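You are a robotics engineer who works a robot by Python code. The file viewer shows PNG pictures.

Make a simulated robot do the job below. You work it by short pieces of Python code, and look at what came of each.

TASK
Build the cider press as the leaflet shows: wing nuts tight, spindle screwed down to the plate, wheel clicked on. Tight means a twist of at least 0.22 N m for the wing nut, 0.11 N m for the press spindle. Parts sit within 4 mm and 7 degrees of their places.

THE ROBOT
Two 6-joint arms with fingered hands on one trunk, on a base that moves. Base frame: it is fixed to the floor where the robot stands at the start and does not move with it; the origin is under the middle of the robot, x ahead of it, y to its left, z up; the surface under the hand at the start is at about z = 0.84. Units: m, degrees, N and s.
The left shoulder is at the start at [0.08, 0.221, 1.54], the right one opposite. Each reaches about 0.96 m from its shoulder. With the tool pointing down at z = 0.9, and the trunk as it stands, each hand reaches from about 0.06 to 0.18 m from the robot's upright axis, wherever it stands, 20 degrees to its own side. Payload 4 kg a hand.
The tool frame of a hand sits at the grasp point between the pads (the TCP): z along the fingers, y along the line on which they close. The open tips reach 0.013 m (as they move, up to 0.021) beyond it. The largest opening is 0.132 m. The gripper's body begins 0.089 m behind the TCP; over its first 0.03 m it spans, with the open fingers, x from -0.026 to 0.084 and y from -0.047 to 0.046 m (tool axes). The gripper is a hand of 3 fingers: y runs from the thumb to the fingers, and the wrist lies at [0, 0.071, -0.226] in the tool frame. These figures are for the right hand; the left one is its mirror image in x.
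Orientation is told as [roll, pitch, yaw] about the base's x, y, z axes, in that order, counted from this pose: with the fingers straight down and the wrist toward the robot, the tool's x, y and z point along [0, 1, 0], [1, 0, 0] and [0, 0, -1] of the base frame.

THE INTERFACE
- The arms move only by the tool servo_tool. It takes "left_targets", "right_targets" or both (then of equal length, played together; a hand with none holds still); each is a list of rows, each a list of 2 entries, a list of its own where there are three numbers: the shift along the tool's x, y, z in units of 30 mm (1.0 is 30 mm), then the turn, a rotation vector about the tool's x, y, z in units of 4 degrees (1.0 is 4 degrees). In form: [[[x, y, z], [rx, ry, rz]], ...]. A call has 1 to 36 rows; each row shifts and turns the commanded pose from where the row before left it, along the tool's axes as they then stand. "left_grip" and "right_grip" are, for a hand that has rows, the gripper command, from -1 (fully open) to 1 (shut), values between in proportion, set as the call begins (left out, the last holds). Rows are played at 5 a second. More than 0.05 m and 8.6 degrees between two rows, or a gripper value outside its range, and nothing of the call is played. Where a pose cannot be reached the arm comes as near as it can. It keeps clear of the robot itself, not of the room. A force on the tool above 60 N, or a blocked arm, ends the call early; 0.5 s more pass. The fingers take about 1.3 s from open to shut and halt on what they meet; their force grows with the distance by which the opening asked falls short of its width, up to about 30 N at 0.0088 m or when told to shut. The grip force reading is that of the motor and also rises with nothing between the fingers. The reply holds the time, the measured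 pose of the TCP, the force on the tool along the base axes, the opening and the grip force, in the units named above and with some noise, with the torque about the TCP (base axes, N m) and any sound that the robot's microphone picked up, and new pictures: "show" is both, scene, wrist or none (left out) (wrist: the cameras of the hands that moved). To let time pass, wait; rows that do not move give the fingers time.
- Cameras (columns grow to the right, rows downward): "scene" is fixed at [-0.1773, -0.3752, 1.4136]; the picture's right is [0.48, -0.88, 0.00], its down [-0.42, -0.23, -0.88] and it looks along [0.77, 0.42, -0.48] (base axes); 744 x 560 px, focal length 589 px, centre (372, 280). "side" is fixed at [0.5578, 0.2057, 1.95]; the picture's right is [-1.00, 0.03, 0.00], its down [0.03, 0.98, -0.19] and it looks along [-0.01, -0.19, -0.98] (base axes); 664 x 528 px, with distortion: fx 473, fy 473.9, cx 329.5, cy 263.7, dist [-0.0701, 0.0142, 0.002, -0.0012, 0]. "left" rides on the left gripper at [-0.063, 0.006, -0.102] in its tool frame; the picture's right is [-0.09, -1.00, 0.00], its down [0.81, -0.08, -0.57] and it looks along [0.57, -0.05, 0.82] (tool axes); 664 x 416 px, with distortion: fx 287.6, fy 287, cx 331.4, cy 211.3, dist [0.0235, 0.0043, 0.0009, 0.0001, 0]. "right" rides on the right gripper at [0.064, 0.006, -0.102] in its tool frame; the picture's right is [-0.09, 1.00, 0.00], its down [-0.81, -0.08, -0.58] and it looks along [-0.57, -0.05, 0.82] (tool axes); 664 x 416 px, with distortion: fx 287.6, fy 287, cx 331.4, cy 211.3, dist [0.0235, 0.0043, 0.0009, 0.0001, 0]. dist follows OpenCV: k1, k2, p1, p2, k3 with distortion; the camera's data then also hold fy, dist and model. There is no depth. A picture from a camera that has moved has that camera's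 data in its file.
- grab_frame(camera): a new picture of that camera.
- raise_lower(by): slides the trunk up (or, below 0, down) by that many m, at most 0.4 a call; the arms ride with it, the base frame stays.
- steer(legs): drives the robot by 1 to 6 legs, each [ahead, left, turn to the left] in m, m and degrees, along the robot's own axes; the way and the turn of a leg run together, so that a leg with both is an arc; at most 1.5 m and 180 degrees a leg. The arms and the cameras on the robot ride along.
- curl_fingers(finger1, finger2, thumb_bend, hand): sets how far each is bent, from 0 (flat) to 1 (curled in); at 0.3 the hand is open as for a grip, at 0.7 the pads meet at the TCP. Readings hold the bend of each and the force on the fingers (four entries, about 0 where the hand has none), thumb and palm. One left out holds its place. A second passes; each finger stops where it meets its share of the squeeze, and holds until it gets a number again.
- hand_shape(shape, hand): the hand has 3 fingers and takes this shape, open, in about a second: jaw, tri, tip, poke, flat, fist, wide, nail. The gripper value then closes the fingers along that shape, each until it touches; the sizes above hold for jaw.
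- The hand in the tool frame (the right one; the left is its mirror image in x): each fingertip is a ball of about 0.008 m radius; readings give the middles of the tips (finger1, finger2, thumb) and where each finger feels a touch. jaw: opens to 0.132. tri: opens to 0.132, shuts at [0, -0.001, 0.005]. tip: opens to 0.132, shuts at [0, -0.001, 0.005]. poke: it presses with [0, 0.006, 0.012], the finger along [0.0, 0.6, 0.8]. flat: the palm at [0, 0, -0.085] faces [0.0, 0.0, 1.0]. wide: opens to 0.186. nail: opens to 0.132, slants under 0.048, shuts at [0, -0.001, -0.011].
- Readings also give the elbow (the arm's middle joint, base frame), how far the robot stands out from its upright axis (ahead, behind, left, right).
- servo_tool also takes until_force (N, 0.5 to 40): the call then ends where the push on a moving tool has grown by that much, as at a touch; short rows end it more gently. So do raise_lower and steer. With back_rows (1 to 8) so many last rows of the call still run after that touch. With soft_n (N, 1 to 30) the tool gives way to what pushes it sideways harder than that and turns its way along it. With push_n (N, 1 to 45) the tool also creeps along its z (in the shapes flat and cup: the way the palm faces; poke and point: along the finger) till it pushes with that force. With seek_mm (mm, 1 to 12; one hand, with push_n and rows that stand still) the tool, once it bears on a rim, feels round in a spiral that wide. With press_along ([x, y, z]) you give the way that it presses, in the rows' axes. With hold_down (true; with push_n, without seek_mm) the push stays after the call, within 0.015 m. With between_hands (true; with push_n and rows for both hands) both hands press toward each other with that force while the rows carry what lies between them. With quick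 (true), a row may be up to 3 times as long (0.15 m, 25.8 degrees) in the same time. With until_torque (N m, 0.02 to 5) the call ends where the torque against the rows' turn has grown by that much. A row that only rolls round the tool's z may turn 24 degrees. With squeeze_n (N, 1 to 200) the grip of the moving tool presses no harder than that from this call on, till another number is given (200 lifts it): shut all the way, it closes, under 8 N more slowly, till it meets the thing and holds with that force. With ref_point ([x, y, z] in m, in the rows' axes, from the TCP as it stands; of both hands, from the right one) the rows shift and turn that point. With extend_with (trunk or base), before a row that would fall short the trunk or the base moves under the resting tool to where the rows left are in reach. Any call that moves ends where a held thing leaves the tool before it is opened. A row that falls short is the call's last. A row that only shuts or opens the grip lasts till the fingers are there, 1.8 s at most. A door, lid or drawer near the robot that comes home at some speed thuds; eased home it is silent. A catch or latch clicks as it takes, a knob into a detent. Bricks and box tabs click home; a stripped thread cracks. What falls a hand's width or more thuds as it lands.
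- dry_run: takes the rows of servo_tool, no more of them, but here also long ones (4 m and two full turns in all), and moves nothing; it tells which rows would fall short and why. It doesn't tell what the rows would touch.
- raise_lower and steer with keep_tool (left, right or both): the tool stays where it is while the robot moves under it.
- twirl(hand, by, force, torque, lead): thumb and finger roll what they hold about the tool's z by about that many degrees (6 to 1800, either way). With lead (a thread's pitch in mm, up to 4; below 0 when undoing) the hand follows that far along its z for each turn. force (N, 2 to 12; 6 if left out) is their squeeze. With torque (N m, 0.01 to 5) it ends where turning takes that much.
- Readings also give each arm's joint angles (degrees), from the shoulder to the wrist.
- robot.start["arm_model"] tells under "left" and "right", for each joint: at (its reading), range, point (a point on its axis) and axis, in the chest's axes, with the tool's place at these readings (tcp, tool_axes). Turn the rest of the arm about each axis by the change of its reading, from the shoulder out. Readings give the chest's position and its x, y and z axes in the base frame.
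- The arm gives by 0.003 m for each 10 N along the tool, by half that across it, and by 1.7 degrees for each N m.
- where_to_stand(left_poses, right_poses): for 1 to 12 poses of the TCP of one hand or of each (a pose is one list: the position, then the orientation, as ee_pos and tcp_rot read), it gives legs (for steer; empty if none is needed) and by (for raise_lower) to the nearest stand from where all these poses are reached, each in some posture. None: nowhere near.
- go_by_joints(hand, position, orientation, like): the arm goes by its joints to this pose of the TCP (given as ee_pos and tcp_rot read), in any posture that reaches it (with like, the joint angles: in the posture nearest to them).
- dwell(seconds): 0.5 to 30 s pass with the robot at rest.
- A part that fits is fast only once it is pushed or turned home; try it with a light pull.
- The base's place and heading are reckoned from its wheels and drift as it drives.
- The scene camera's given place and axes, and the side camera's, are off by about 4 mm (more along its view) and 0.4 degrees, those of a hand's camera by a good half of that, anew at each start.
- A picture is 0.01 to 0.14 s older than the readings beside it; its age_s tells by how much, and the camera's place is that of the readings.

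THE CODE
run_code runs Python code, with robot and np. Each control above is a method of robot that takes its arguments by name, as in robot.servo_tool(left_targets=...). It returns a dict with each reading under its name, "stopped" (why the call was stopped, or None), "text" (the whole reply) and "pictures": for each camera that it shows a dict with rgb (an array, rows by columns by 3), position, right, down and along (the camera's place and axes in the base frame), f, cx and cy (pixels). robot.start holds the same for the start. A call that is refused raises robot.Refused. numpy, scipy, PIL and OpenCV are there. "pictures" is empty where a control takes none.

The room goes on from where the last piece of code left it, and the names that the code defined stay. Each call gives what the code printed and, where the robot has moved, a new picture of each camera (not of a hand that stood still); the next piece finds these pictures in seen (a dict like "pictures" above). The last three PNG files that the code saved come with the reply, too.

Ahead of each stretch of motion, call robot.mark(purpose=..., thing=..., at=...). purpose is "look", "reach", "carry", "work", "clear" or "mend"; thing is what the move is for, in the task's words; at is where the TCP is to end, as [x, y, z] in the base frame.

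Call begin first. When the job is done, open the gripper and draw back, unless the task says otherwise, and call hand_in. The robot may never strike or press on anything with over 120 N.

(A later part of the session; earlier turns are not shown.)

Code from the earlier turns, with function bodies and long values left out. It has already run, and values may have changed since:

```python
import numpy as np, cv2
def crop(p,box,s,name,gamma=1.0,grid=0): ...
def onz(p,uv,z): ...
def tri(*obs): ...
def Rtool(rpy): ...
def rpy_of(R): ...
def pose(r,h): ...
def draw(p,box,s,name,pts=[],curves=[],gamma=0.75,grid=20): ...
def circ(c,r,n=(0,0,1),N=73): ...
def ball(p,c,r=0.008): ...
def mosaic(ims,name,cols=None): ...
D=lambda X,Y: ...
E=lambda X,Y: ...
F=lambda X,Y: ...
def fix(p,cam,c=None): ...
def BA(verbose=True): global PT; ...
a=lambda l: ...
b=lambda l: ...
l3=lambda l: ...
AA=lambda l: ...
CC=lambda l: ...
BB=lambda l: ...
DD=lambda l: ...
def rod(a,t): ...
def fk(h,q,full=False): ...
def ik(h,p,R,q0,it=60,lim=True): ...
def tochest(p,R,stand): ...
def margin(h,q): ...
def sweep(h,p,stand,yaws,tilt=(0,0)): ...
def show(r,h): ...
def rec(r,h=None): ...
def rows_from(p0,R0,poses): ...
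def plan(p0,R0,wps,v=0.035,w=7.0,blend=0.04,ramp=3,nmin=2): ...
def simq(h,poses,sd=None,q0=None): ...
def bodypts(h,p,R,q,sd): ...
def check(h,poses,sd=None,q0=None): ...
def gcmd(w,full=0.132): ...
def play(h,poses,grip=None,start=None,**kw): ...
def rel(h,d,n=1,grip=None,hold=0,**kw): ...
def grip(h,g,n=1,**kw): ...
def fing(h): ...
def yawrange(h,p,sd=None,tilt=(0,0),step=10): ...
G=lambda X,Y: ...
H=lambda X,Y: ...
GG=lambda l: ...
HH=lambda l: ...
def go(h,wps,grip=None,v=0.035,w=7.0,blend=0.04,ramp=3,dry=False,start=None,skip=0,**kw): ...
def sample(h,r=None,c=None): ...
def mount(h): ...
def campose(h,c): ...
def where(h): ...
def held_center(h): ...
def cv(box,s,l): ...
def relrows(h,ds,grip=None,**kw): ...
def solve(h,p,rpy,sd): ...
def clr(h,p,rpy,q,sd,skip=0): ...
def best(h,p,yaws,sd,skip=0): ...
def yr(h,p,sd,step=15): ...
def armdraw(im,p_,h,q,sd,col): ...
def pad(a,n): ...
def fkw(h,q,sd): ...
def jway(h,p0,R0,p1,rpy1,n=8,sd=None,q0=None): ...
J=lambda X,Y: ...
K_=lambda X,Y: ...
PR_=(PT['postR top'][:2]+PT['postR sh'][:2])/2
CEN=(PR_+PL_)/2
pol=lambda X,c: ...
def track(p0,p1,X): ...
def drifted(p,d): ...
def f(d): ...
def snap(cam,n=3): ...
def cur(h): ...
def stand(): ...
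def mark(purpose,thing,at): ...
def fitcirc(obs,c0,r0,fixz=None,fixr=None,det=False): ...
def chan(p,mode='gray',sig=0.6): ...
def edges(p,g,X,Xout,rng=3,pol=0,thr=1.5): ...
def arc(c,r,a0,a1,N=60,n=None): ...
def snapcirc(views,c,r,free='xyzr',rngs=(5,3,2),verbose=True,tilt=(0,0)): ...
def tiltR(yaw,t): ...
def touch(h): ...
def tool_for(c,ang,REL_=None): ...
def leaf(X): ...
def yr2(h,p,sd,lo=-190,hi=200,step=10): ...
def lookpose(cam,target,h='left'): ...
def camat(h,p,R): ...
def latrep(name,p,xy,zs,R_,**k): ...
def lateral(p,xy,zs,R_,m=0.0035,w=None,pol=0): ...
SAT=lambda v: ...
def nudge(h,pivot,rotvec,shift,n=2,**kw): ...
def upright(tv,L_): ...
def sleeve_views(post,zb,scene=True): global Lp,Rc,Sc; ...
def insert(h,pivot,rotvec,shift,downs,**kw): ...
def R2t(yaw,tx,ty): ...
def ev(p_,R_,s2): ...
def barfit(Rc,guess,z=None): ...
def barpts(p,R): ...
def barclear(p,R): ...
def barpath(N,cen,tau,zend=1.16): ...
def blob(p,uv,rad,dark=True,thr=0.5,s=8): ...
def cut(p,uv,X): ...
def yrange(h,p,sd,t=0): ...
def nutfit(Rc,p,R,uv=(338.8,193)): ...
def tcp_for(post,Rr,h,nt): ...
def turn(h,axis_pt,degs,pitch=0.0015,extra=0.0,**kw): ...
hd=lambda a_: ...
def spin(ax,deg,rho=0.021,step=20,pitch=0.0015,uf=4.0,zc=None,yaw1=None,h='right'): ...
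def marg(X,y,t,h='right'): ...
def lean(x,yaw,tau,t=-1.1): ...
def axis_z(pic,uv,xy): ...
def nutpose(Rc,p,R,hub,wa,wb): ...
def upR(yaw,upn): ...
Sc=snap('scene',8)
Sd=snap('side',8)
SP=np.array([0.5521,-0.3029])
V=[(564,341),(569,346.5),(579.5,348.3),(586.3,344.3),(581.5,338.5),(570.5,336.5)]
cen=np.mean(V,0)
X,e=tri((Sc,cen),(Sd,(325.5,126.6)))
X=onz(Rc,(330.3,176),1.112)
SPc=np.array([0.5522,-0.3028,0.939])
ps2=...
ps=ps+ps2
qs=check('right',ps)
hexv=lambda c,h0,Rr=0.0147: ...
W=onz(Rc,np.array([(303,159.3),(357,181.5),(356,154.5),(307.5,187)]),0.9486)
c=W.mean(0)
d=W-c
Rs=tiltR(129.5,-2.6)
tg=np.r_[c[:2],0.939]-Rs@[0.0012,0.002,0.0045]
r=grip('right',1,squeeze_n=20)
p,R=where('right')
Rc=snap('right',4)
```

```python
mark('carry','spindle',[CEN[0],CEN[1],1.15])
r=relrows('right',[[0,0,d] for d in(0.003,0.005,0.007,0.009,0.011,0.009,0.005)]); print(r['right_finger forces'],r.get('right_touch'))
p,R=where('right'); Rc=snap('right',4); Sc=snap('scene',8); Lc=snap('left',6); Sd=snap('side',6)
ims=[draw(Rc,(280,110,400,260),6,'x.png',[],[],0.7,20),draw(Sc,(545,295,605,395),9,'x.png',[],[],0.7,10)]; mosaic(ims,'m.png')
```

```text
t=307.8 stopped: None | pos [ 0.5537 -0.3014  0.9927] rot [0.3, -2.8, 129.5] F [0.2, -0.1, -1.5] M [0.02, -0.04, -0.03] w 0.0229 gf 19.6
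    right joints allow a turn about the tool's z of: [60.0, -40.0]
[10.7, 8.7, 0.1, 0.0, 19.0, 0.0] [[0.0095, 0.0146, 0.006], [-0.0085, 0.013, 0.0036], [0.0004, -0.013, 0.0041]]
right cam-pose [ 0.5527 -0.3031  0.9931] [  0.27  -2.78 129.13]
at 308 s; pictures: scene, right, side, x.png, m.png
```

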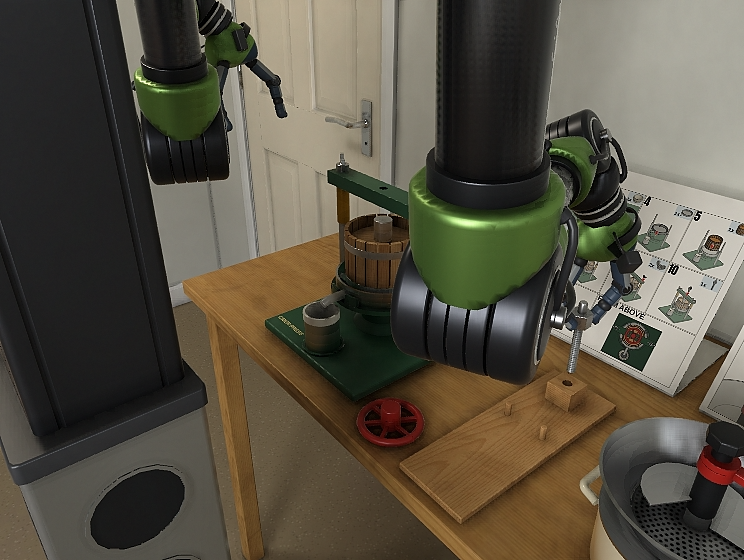

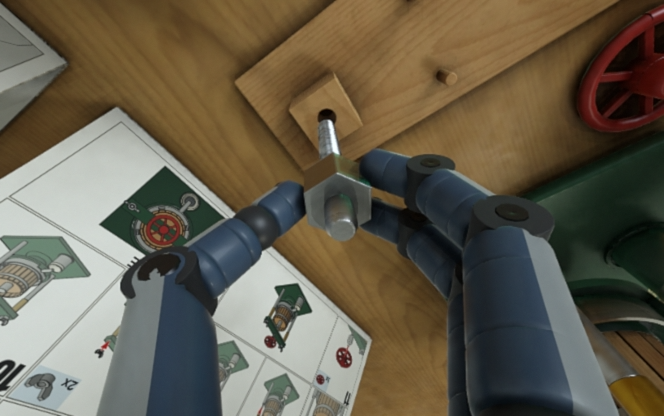

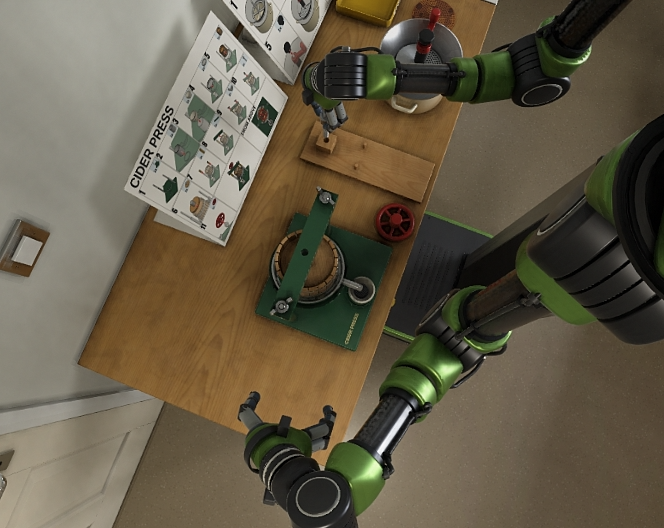

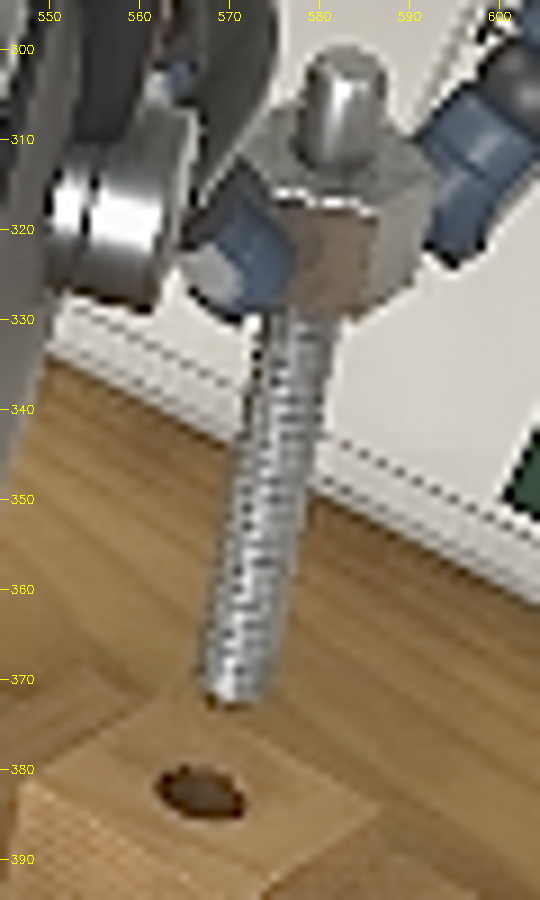

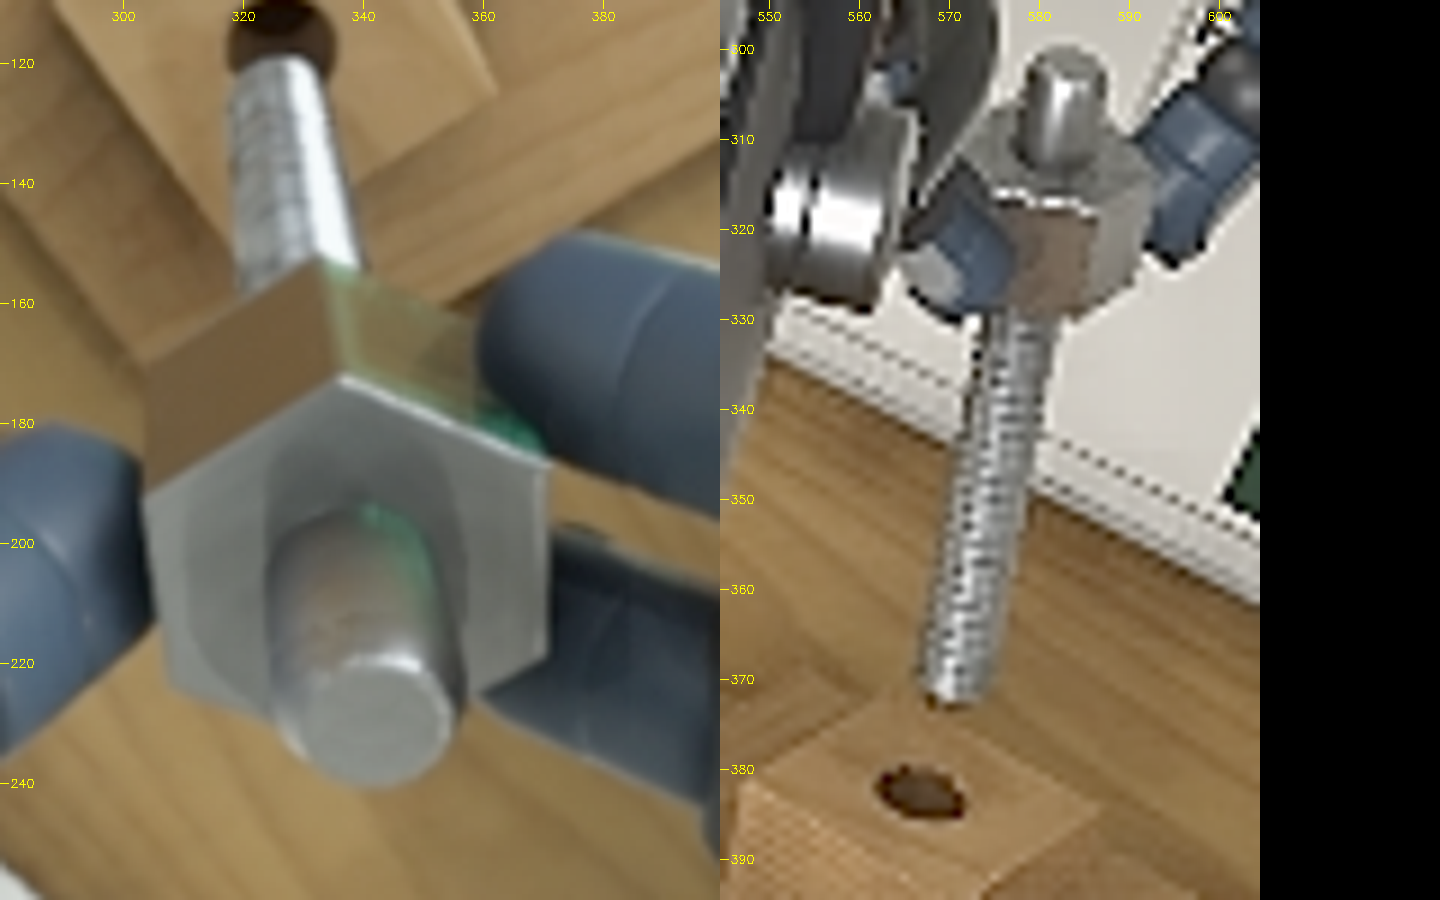

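```python
top,e1=tri((Sc,(582.9,302)),(Rc,(342,230))); print(top,e1)
print('scene lateral, tip/top',axis_z(Sc,(570.5,370.3),SP),axis_z(Sc,(582.9,302),SP))
ztip=axis_z(Sc,(570.5,370.3),SP)[2]
tp=snapcirc([(Rc,'br',-1,[(150,290)])],onz(Rc,(326,126),ztip),0.006,'xy',(3,2))
tq=onz(Rc,(342,230),top[2]); print(tp[:3],tq,'tip-top',tp[:3]-tq)
TIP=R.T@(tp[:3]-p); TOP=R.T@(tq-p); print(TIP,TOP,np.linalg.norm(TIP-TOP))
draw(Rc,(300,100,360,170),12,'x.png',[tp[:3]],[arc(tp[:3],0.006,0,360,40),arc(tp[:3]+(tq-tp[:3])*0.3,0.006,0,360,40)],0.7,10);
```

```text
[ 0.5489 -0.3033  1.0159] [array([0.1, 0.1]), array([0.2, 0.3])]
scene lateral, tip/top [ 0.5523 -0.3046  0.9018] [ 0.5521 -0.3028  1.0142]
fit [ 0.5508 -0.3041  0.9018  0.006 ] tilt [0. 0.] n 34 med 0.22
[ 0.5508 -0.3041  0.9018] [ 0.5488 -0.3034  1.0159] tip-top [ 0.002  -0.0007 -0.1141]
[ 0.0017 -0.004   0.0912] [ 0.0033  0.0033 -0.0226] 0.11407492670565594
at 308 s; pictures: x.png
```

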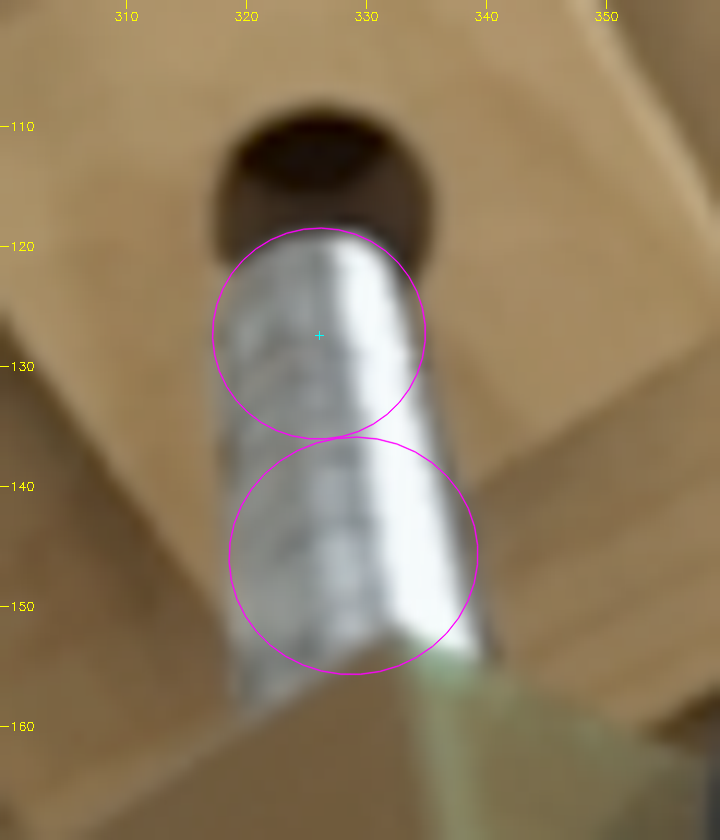

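```python
dv=np.array([0.0009,-0.0015,-0.114]); axT=R.T@(-dv/np.linalg.norm(dv))   # spindle's up axis in the tool
TIP=TOP-axT*0.114; print(TIP)
Rr=upR(188,axT); print(rpy_of(Rr))
CENh=np.array([0.6010,0.0230,1.101])
hov=CENh+[0,0,0.012]-Rr@TIP; print(hov)
wps=[((0.565,-0.27,1.09),upR(138,axT)),((0.598,-0.17,1.215),upR(162,axT)),(hov+[0.006,-0.04,0.02],upR(184,axT)),(hov,Rr)]
ps=go('right',wps,blend=[0.05,0.06,0.02],v=0.03,w=6,ramp=4,dry=True)
tp_=np.array([a_+b_@TIP for a_,b_ in ps]); print('tip to nut R',min(np.hypot(max(0,np.linalg.norm(t[:2]-PR_[:2])-0.031),max(0,t[2]-1.126)) for t in tp_))
r=go('right',wps,blend=[0.05,0.06,0.02],v=0.03,w=6,ramp=4)
p,R=where('right'); print(r['right_finger forces'])
Rc=snap('right',5); Lc=snap('left',6); Sc=snap('scene',6)
ims=[draw(Rc,(280,90,400,260),5.5,'x.png',[CENh,p+R@TIP],[arc(CENh,0.0067,0,360,30)],0.6,20),draw(Lc,(325,255,395,375),7.8,'x.png',[CENh,p+R@TIP,p+R@TOP],[],0.7,10)]; mosaic(ims,'m.png')
```

```text
[ 0.003  -0.0039  0.0911]
[   0.1492   -3.6456 -172.0047]
[0.6024 0.0265 1.2042]
rows 20 unreach [] min margin 13 post clear 0.135 q end [ -58.   27.   99.  -16.  -93. -158.]
tip to nut R 0.014039103223672966
rows 20 unreach [] min margin 13 post clear 0.135 q end [ -58.   27.   99.  -16.  -93. -158.]
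t=312.3 stopped: None | pos [0.6004 0.0284 1.2039] rot [0.0, -3.7, -171.5] F [-0.1, -0.2, -2.1] M [0.0, 0.0, 0.02] w 0.0222 gf 20.0
    right joints allow a turn about the tool's z of: [50.0, -10.0]
right cam-pose [0.6026 0.026  1.2046] [   0.03   -3.65 -171.69]
[10.6, 9.7, 0.0, 0.0, 19.1, 0.0]
at 312 s; pictures: scene, right, side, x.png, m.png
```

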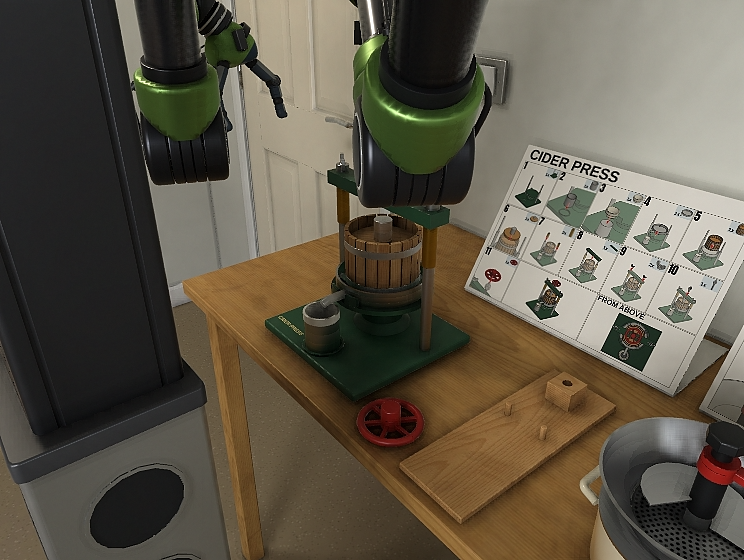

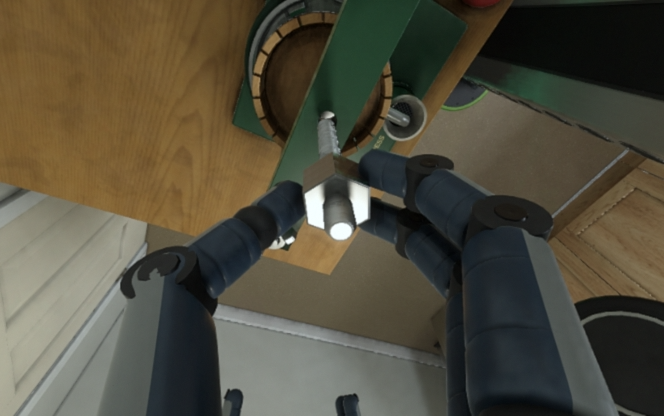

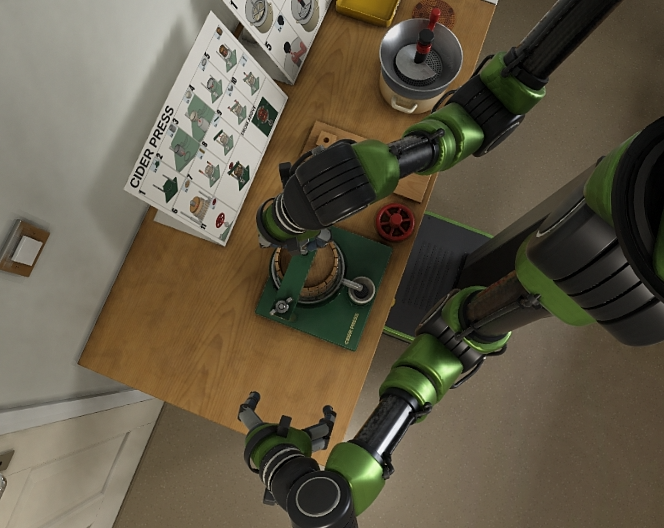

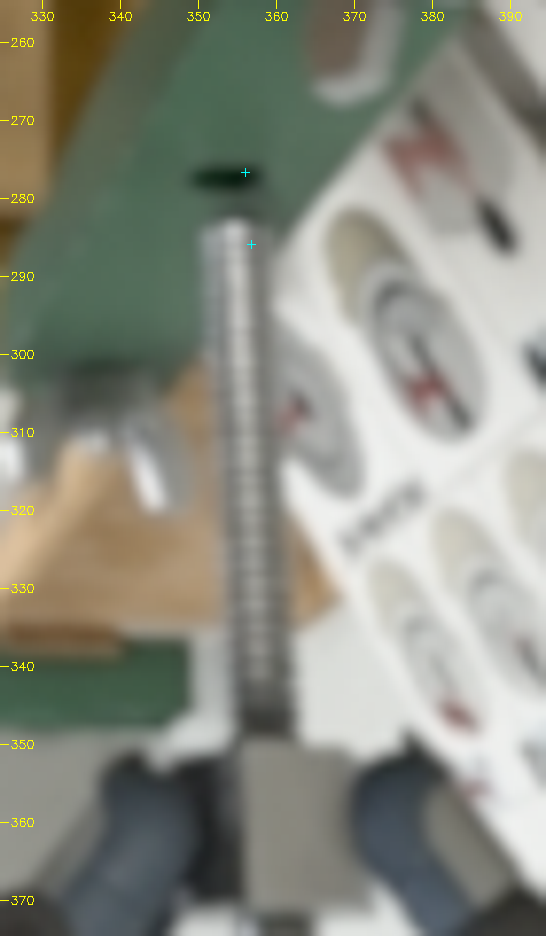

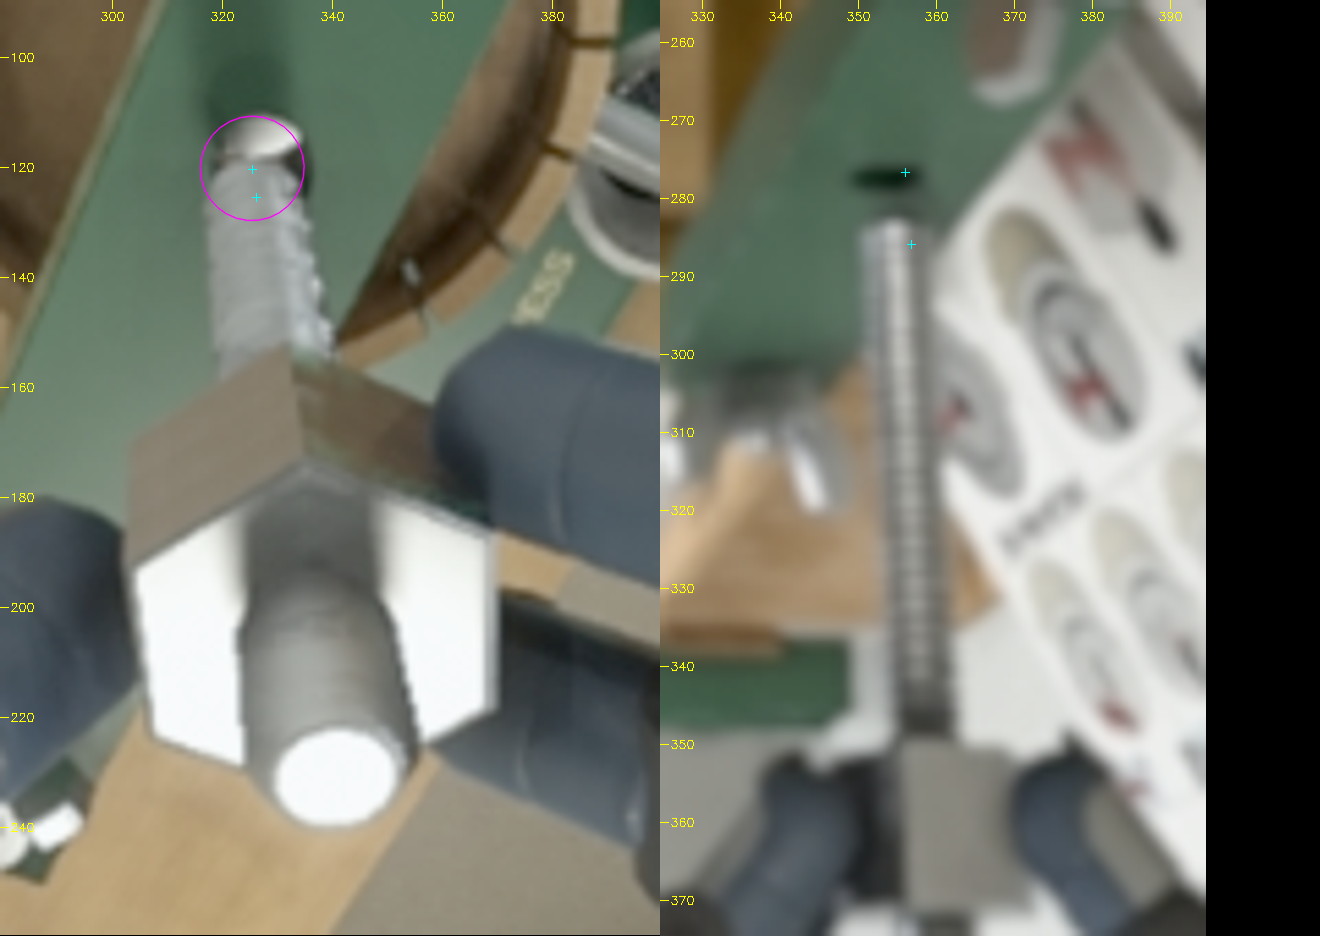

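```python
hc=blob(Lc,(353.5,277.4),(7,3)); X0=np.r_[CEN[:2],0]
print(hc,'hole',cut(Lc,hc,X0),'tip',cut(Lc,np.array((354.7,284.3)),X0),'mid',cut(Lc,np.array((356.9,320.)),X0),'top',cut(Lc,np.array((358.5,345.)),X0))
g=Lc['rgb'].astype(float).mean(2)
for row in (288,296,340,344): print(row,g[row,346:367].round(0).astype(int))
ho=snapcirc([(Rc,'rg',-1,[(0,360)])],onz(Rc,(326.6,119.7),1.101),0.0067,'xy',(2,2))
ims=[draw(Rc,(305,100,350,160),15,'x.png',[],[arc(onz(Rc,(326.6,119.7),1.101),0.0067,0,360,40),arc(onz(Rc,(325.8,127),1.1105),0.006,0,360,40)],0.6,10),draw(Rc,(305,100,350,160),15,'x.png',[],[],0.6,10)]; mosaic(ims,'m.png')
d=onz(Rc,(326.6,119.7),1.101)-onz(Rc,(325.8,127),1.1105); print(d,R.T@(d*[1,1,0]), onz(Rc,(340.6,231),1.2245)-onz(Rc,(325.8,127),1.1105))
```

```text
[353.7744 277.4529] hole (np.float64(-1.6), np.float64(1.1017)) tip (np.float64(-0.86), np.float64(1.111)) mid (np.float64(-0.67), np.float64(1.1556)) top (np.float64(-0.49), np.float64(1.1833))
288 [ 64  64  65  66  78 100 110 115 145 158 126  88  85 102 124 147 167 185 197 199 180]
296 [ 63  64  66  67  72  89 100 101 133 169 153 110  91 100 127 158 186 207 216 216 217]
340 [ 40  40  45  82 126 143 141 128 100  73  72  90  96  80  64  68 109 162 195 203 204]
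344 [ 45  44  48  82 127 150 153 143 112  73  54  55  57  54  53  62  96 151 194 206 205]
fit [0.5998 0.0229 1.101  0.0067] tilt [0. 0.] n 64 med 0.25
[-0.0009 -0.0021 -0.0095] [0.002  0.0012 0.0001] [0.0001 0.0005 0.114 ]
at 312 s; pictures: x.png, m.png
```

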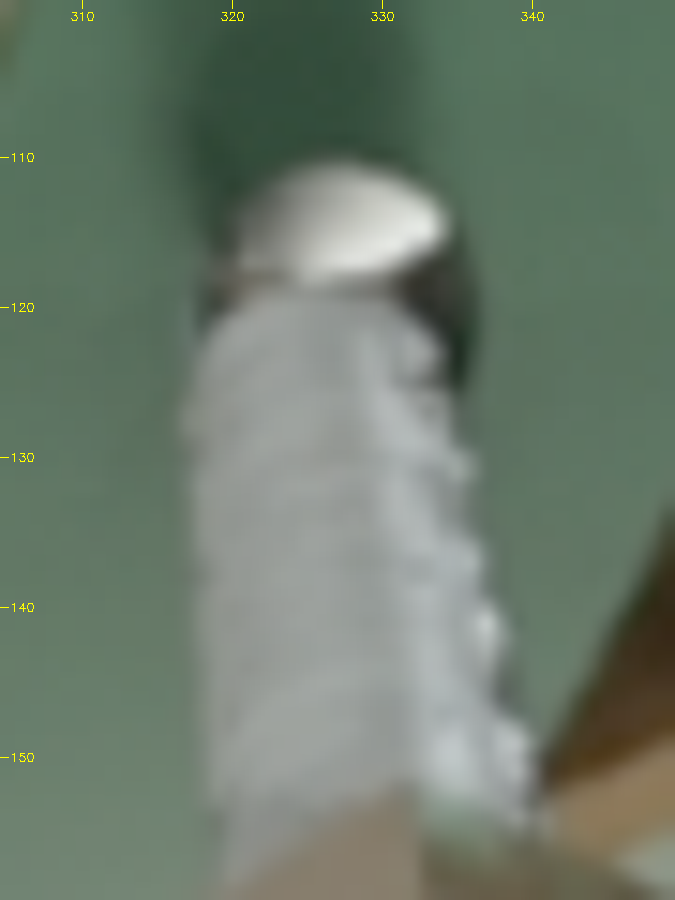

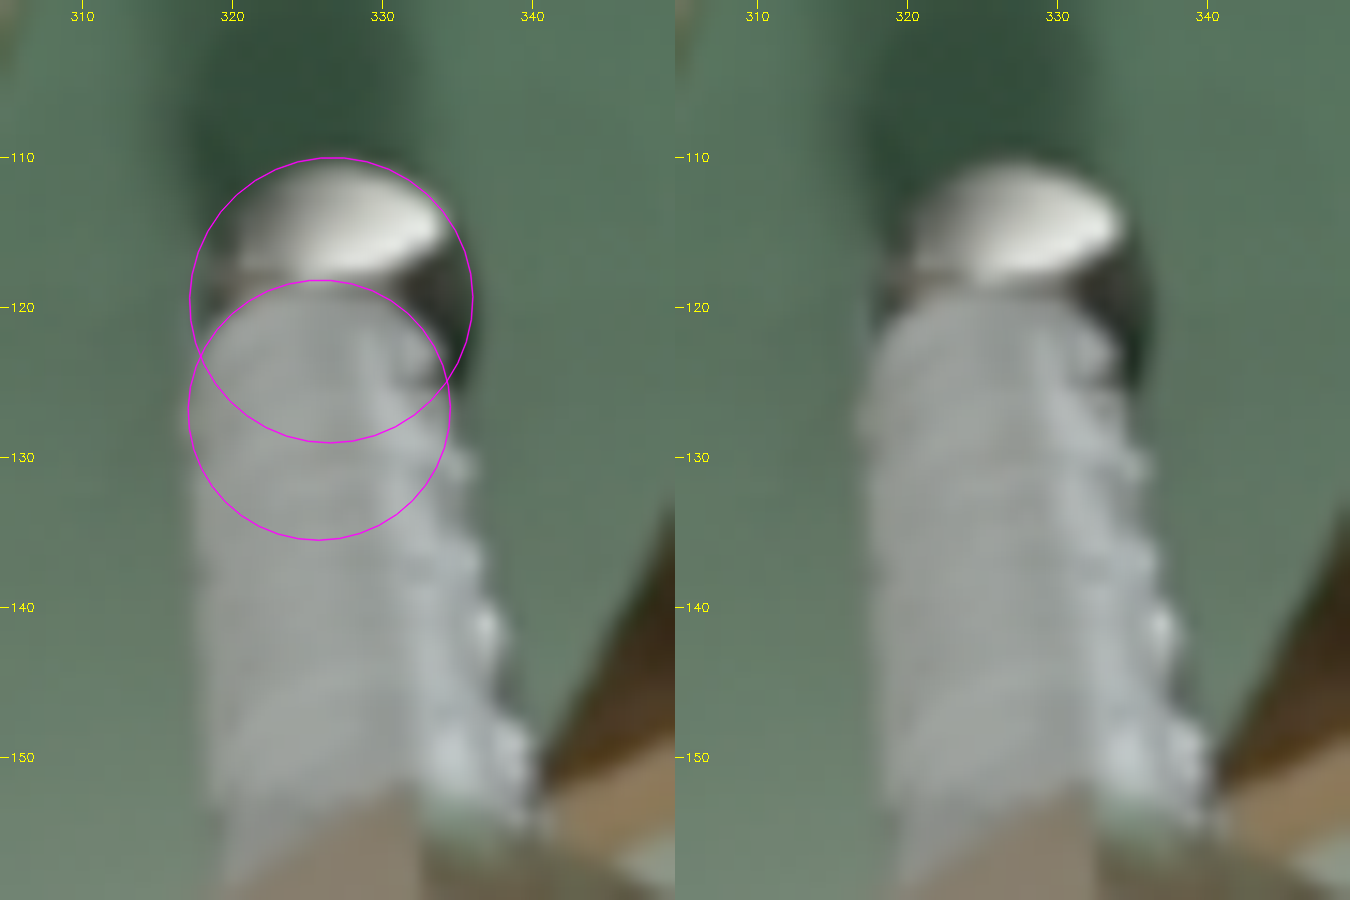

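```python
ds=[[-0.0010,-0.0015,-0.003],[0,0,-0.004],[0,0,-0.002],[0,0,-0.002],[0,0,-0.003]]+[[0,0,-0.0045]]*10+[[0,0,-0.002]]*2
r=relrows('right',ds,until_force=3)
p,R=where('right'); print(r['right_finger forces'], 'tip',p+R@TIP)
Rc=snap('right',5); Lc=snap('left',6); Sc=snap('scene',6)
ims=[draw(Rc,(280,90,400,260),5.5,'x.png',[],[],0.6,20),draw(Lc,(325,225,395,345),7.8,'x.png',[],[],0.7,10),draw(Sc,(355,170,415,260),10,'x.png',[],[],0.7,10)]; mosaic(ims,'m.png')
```

```text
t=315.7 stopped: stopped in row 15 (right hand): the force on the tool changed by as much as was asked; the commanded pose now lies on the row's line, as far along as the tool got | pos [0.5998 0.0291 1.1567] rot [0.0, -3.7, -171.5] F [0.0, 0.3, 0.7] M [0.01, -0.04, 0.05] w 0.0223 gf 20.2
    right joints allow a turn about the tool's z of: [60.0, -10.0] / stopped in row 15 (right hand): the force on the tool changed by as much as was asked; the commanded pose now lies on the row's line, as far along as the tool got
right cam-pose [0.6001 0.0263 1.1574] [   0.01   -3.6  -171.8 ]
[10.9, 10.2, 0.0, 0.0, 19.7, 0.1] tip [0.5987 0.023  1.0662]
at 316 s; pictures: scene, right, side, x.png, m.png
```

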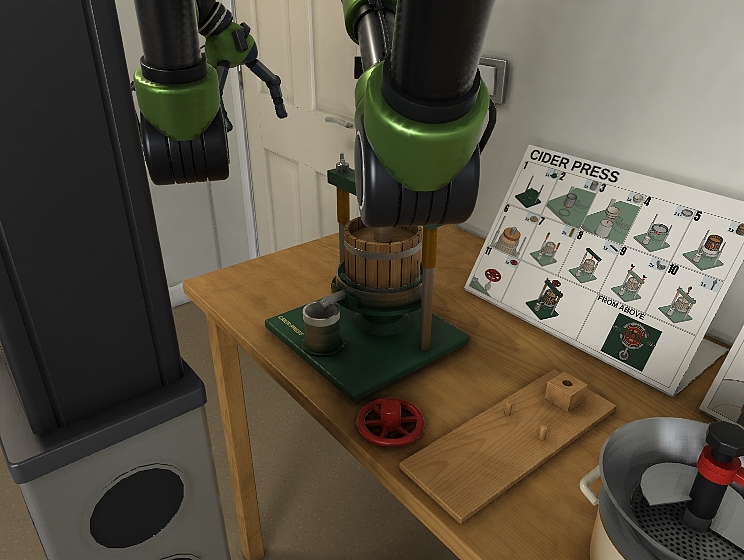

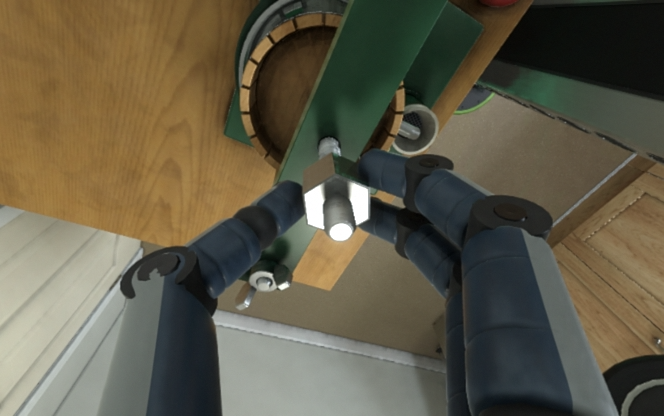

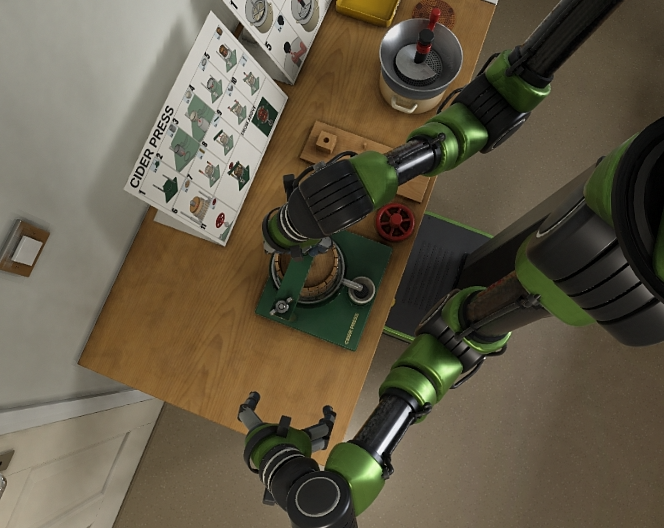

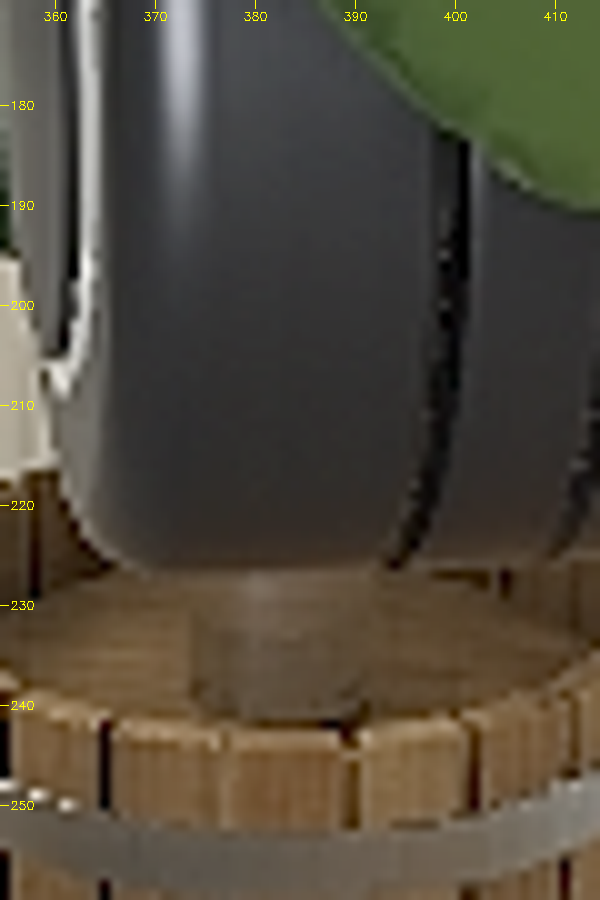

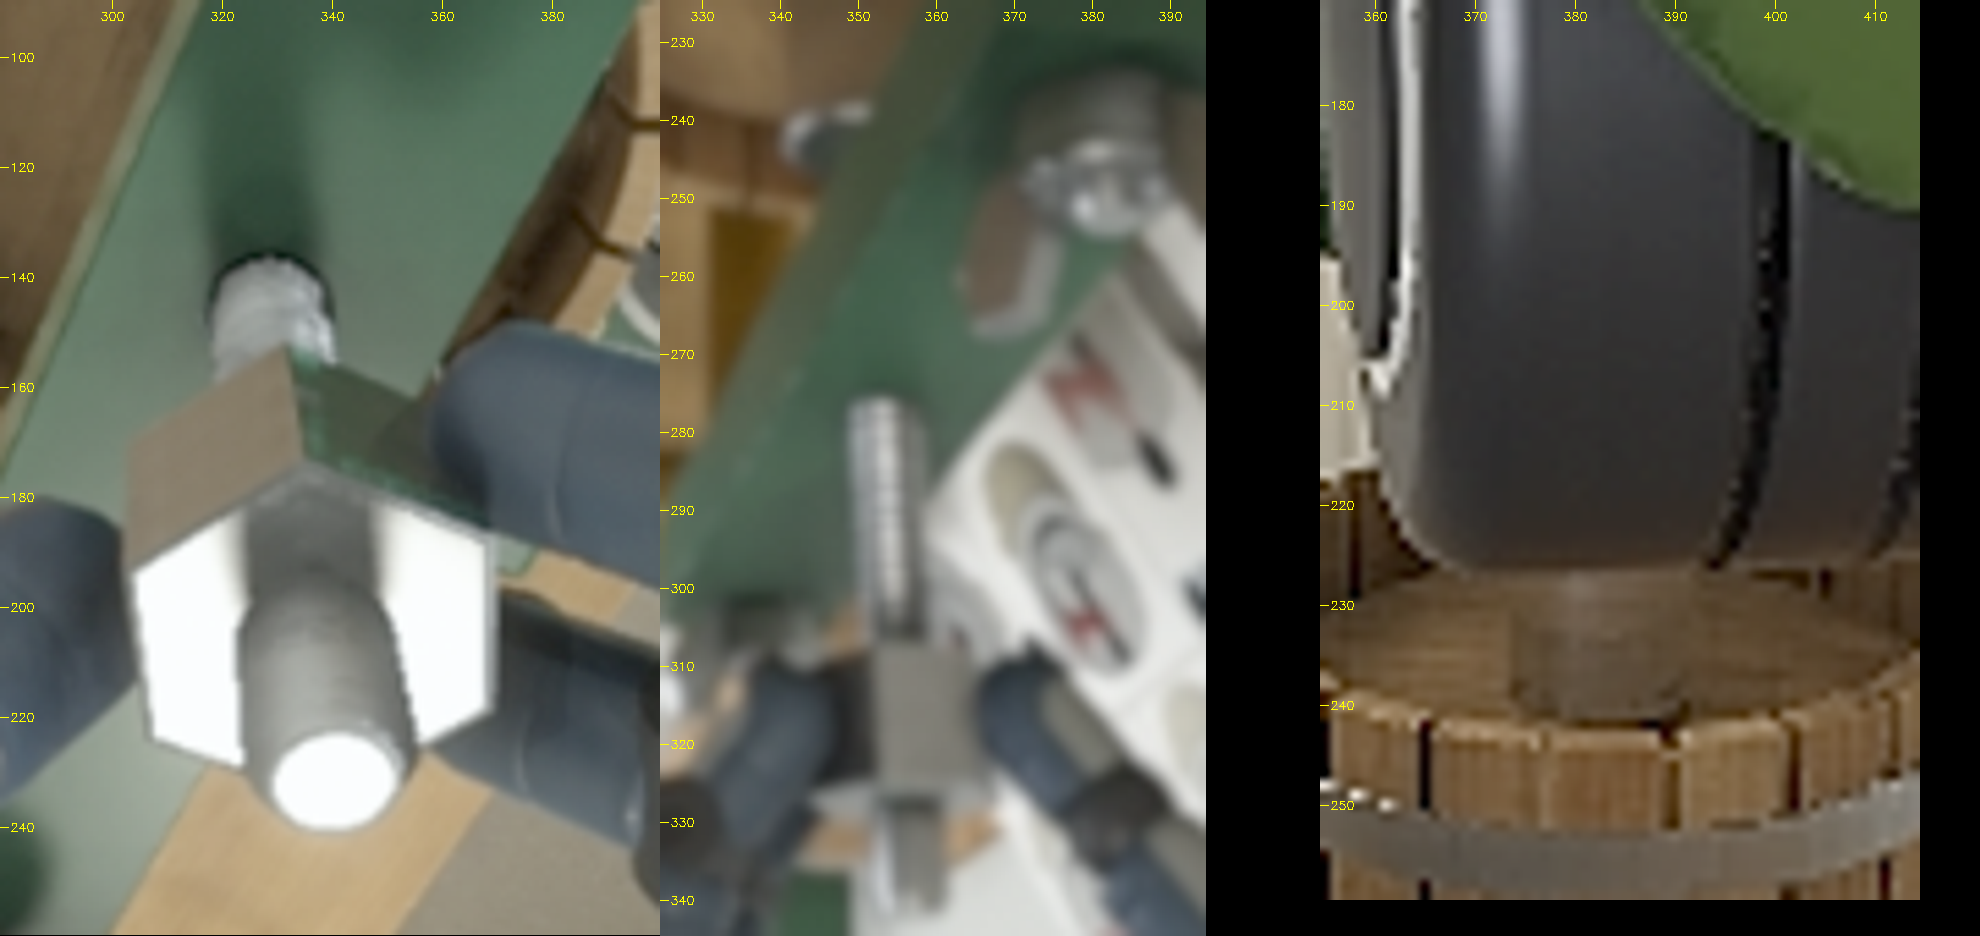

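```python
p,R=cur('right'); TOP=R.T@(onz(Rc,(340.5,231.5),(p+R@TOP)[2])-p); AXS=p+R@(TOP-axT*0.027); print(AXS)
z_hex0=cut(Lc,np.array((356.5,325.5)),np.r_[CEN[:2],0]); print(z_hex0)
mark('work','spindle',p)
r=turn('right',AXS,[4,7.5]+[8.2]*5+[5,2.5],pitch=0.003,extra=0.0005,until_torque=0.12)
p,R=where('right'); print(r['right_finger forces'])
Rc=snap('right',5); Lc=snap('left',6)
ims=[draw(Rc,(280,90,400,260),5.5,'x.png',[],[],0.6,20),draw(Lc,(325,265,395,355),10,'x.png',[],[],0.7,10)]; mosaic(ims,'m.png')
```

```text
[0.5991 0.0235 1.1532]
(np.float64(-1.31), np.float64(1.1617))
rows 9 unreach [] min margin 5 post clear 0.123 q end [ -61.   30.   85.  -39. -110. -105.]
t=318.0 stopped: None | pos [0.6019 0.0275 1.1569] rot [0.2, -3.2, 128.2] F [-2.5, 2.6, -0.7] M [0.0, 0.01, 0.02] w 0.0226 gf 20.0
    right joints allow a turn about the tool's z of: [10.0, -70.0]
right cam-pose [0.6031 0.0244 1.157 ] [  0.09  -3.39 127.99]
[13.0, 11.0, 0.0, 0.0, 17.5, 0.1]
at 318 s; pictures: scene, right, side, x.png, m.png
```

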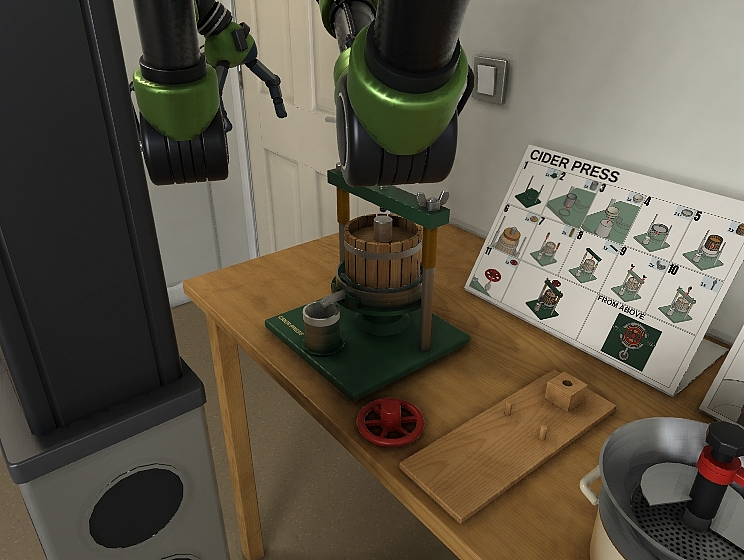

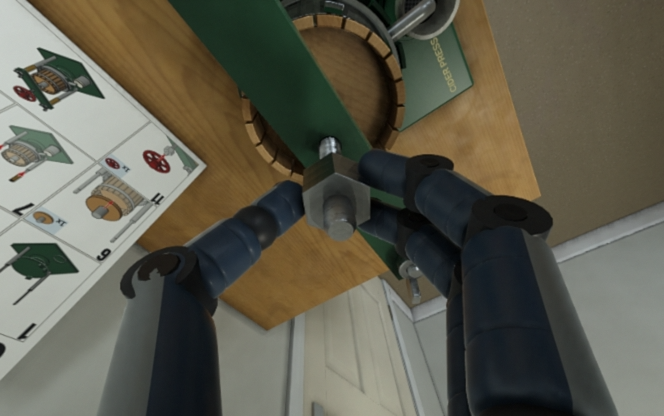

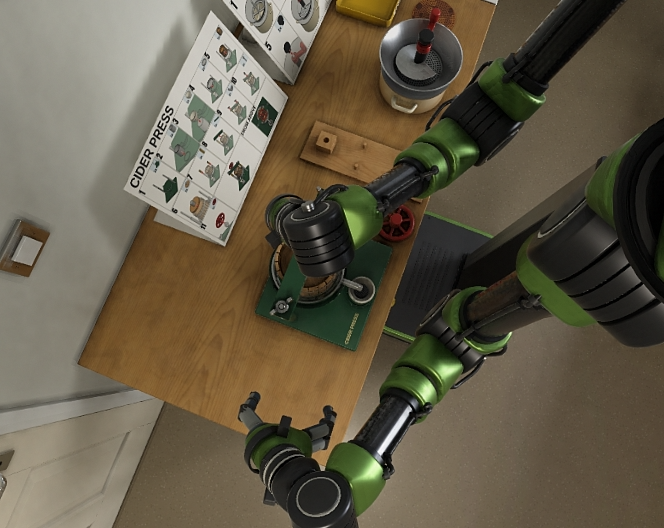

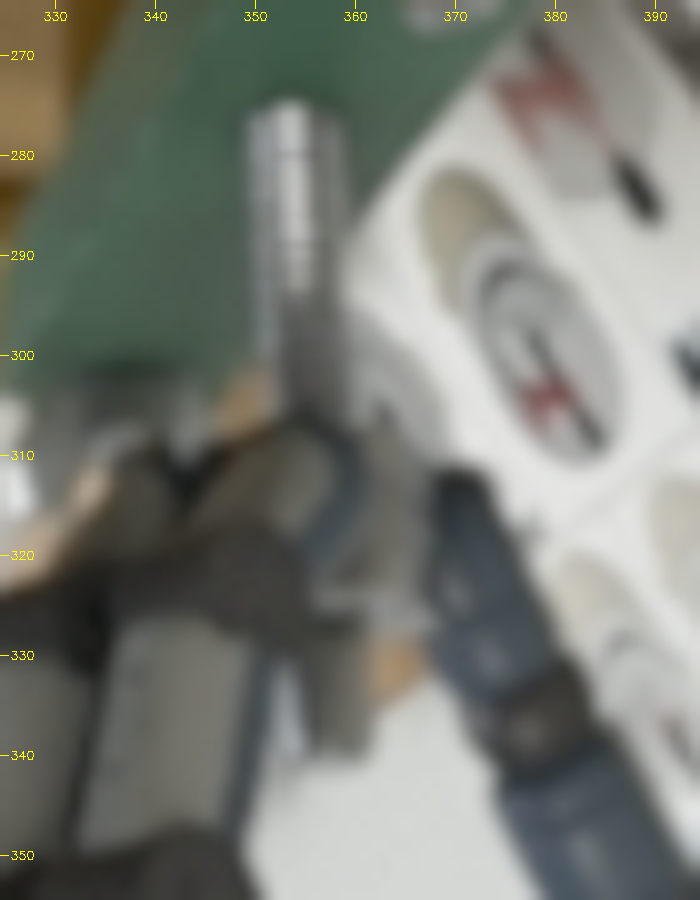

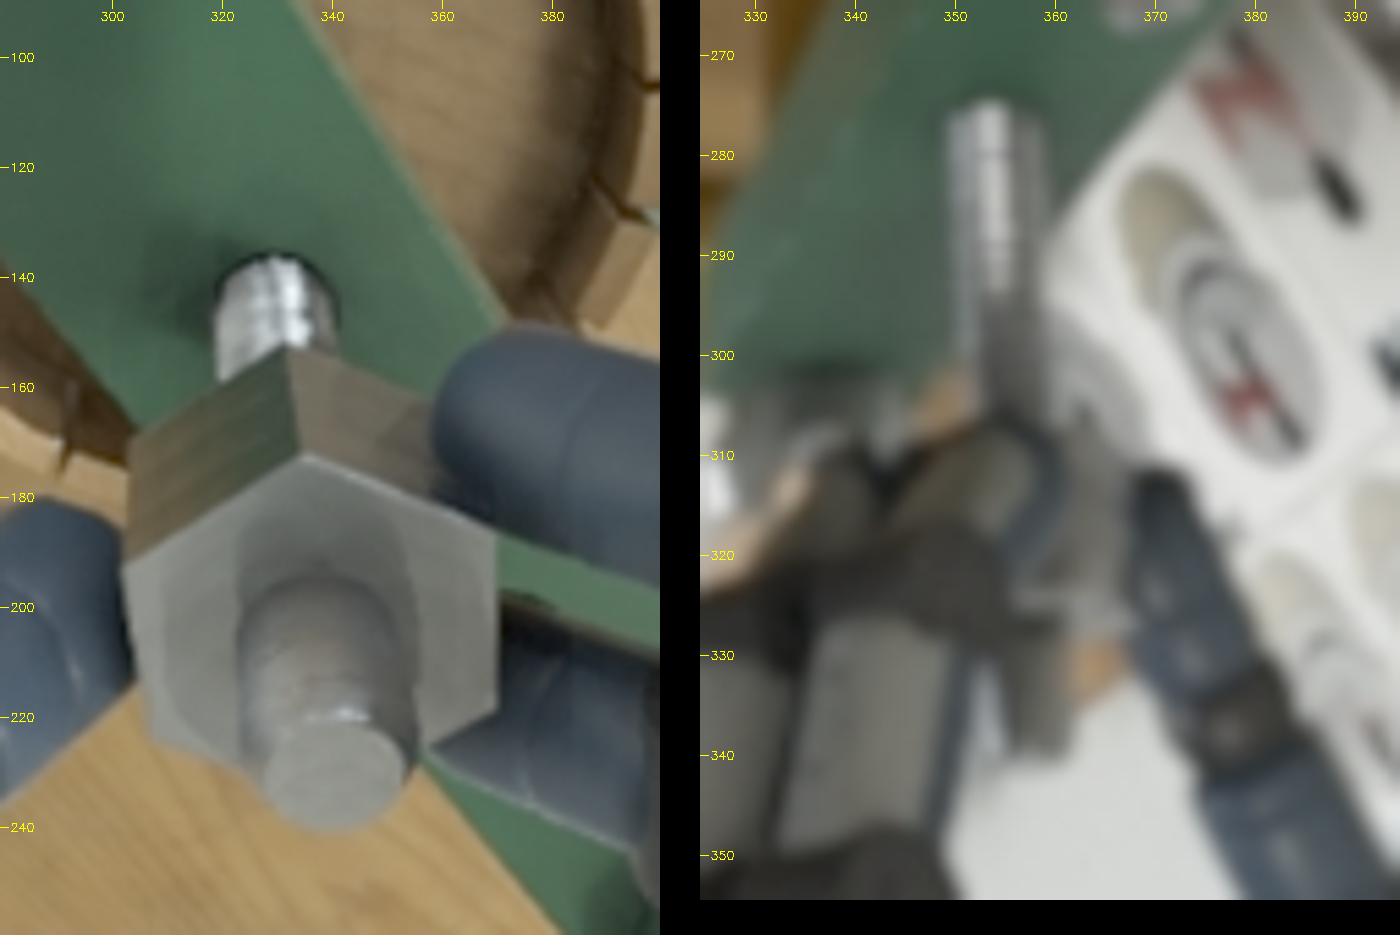

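```python
r=rec(robot.hand_shape(shape='tip',hand='right'),'right'); print(r['text'][r['text'].find('right_ee'):])
p,R=where('right'); Rc=snap('right',4); crop(Rc,(0,60,664,416),2,'rc.png',0.7,50)
```

```text
t=318.9 stopped: None | pos [0.6029 0.0249 1.1557] rot [0.1, -3.5, 128.3] F [-0.1, 0.4, -1.2] M [0.0, -0.06, 0.01] w 0.1296 gf 0.1
right_ee_pos: [0.6029, 0.0249, 1.1557]
right_tcp_rot: [0.1, -3.5, 128.3]
right_contact_force: [-0.1, 0.4, -1.2]
right_moment: [0.0, -0.06, 0.01]
right_width: 0.1296
right_finger_force: 0.1
right_shape: tip
right_bend: [0.34, 0.33, 0.31]
right_finger forces: [0.0, 0.1, 0.0, 0.0, 0.0, 0.0]
right_fingertips: [[0.0121, 0.0676, 0.0078], [-0.0122, 0.0685, 0.0074], [0.0009, -0.0717, 0.0053]]
right_joint angles: [-61.5, 29.9, 0.0, 85.1, -39.5, -110.1, -105.2]
right_elbow: [0.3091, -0.1363, 1.2761]
trunk travel left (down, up): [-0.834, 0.006]
robot x, y, heading: [0.1486, -0.0386, -22.7]
stands out: [0.469, 0.29, 0.62, 0.316]
chest position: [0.154, -0.0365, 1.5803]
chest axes: [[0.9226, -0.3858, -0.0018], [0.3858, 0.9226, -0.0021], [0.0025, 0.0012, 1.0]]
right cam-pose [0.6051 0.0232 1.1554] [  0.1   -3.36 128.13]
at 319 s; pictures: scene, right, side, rc.png
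```

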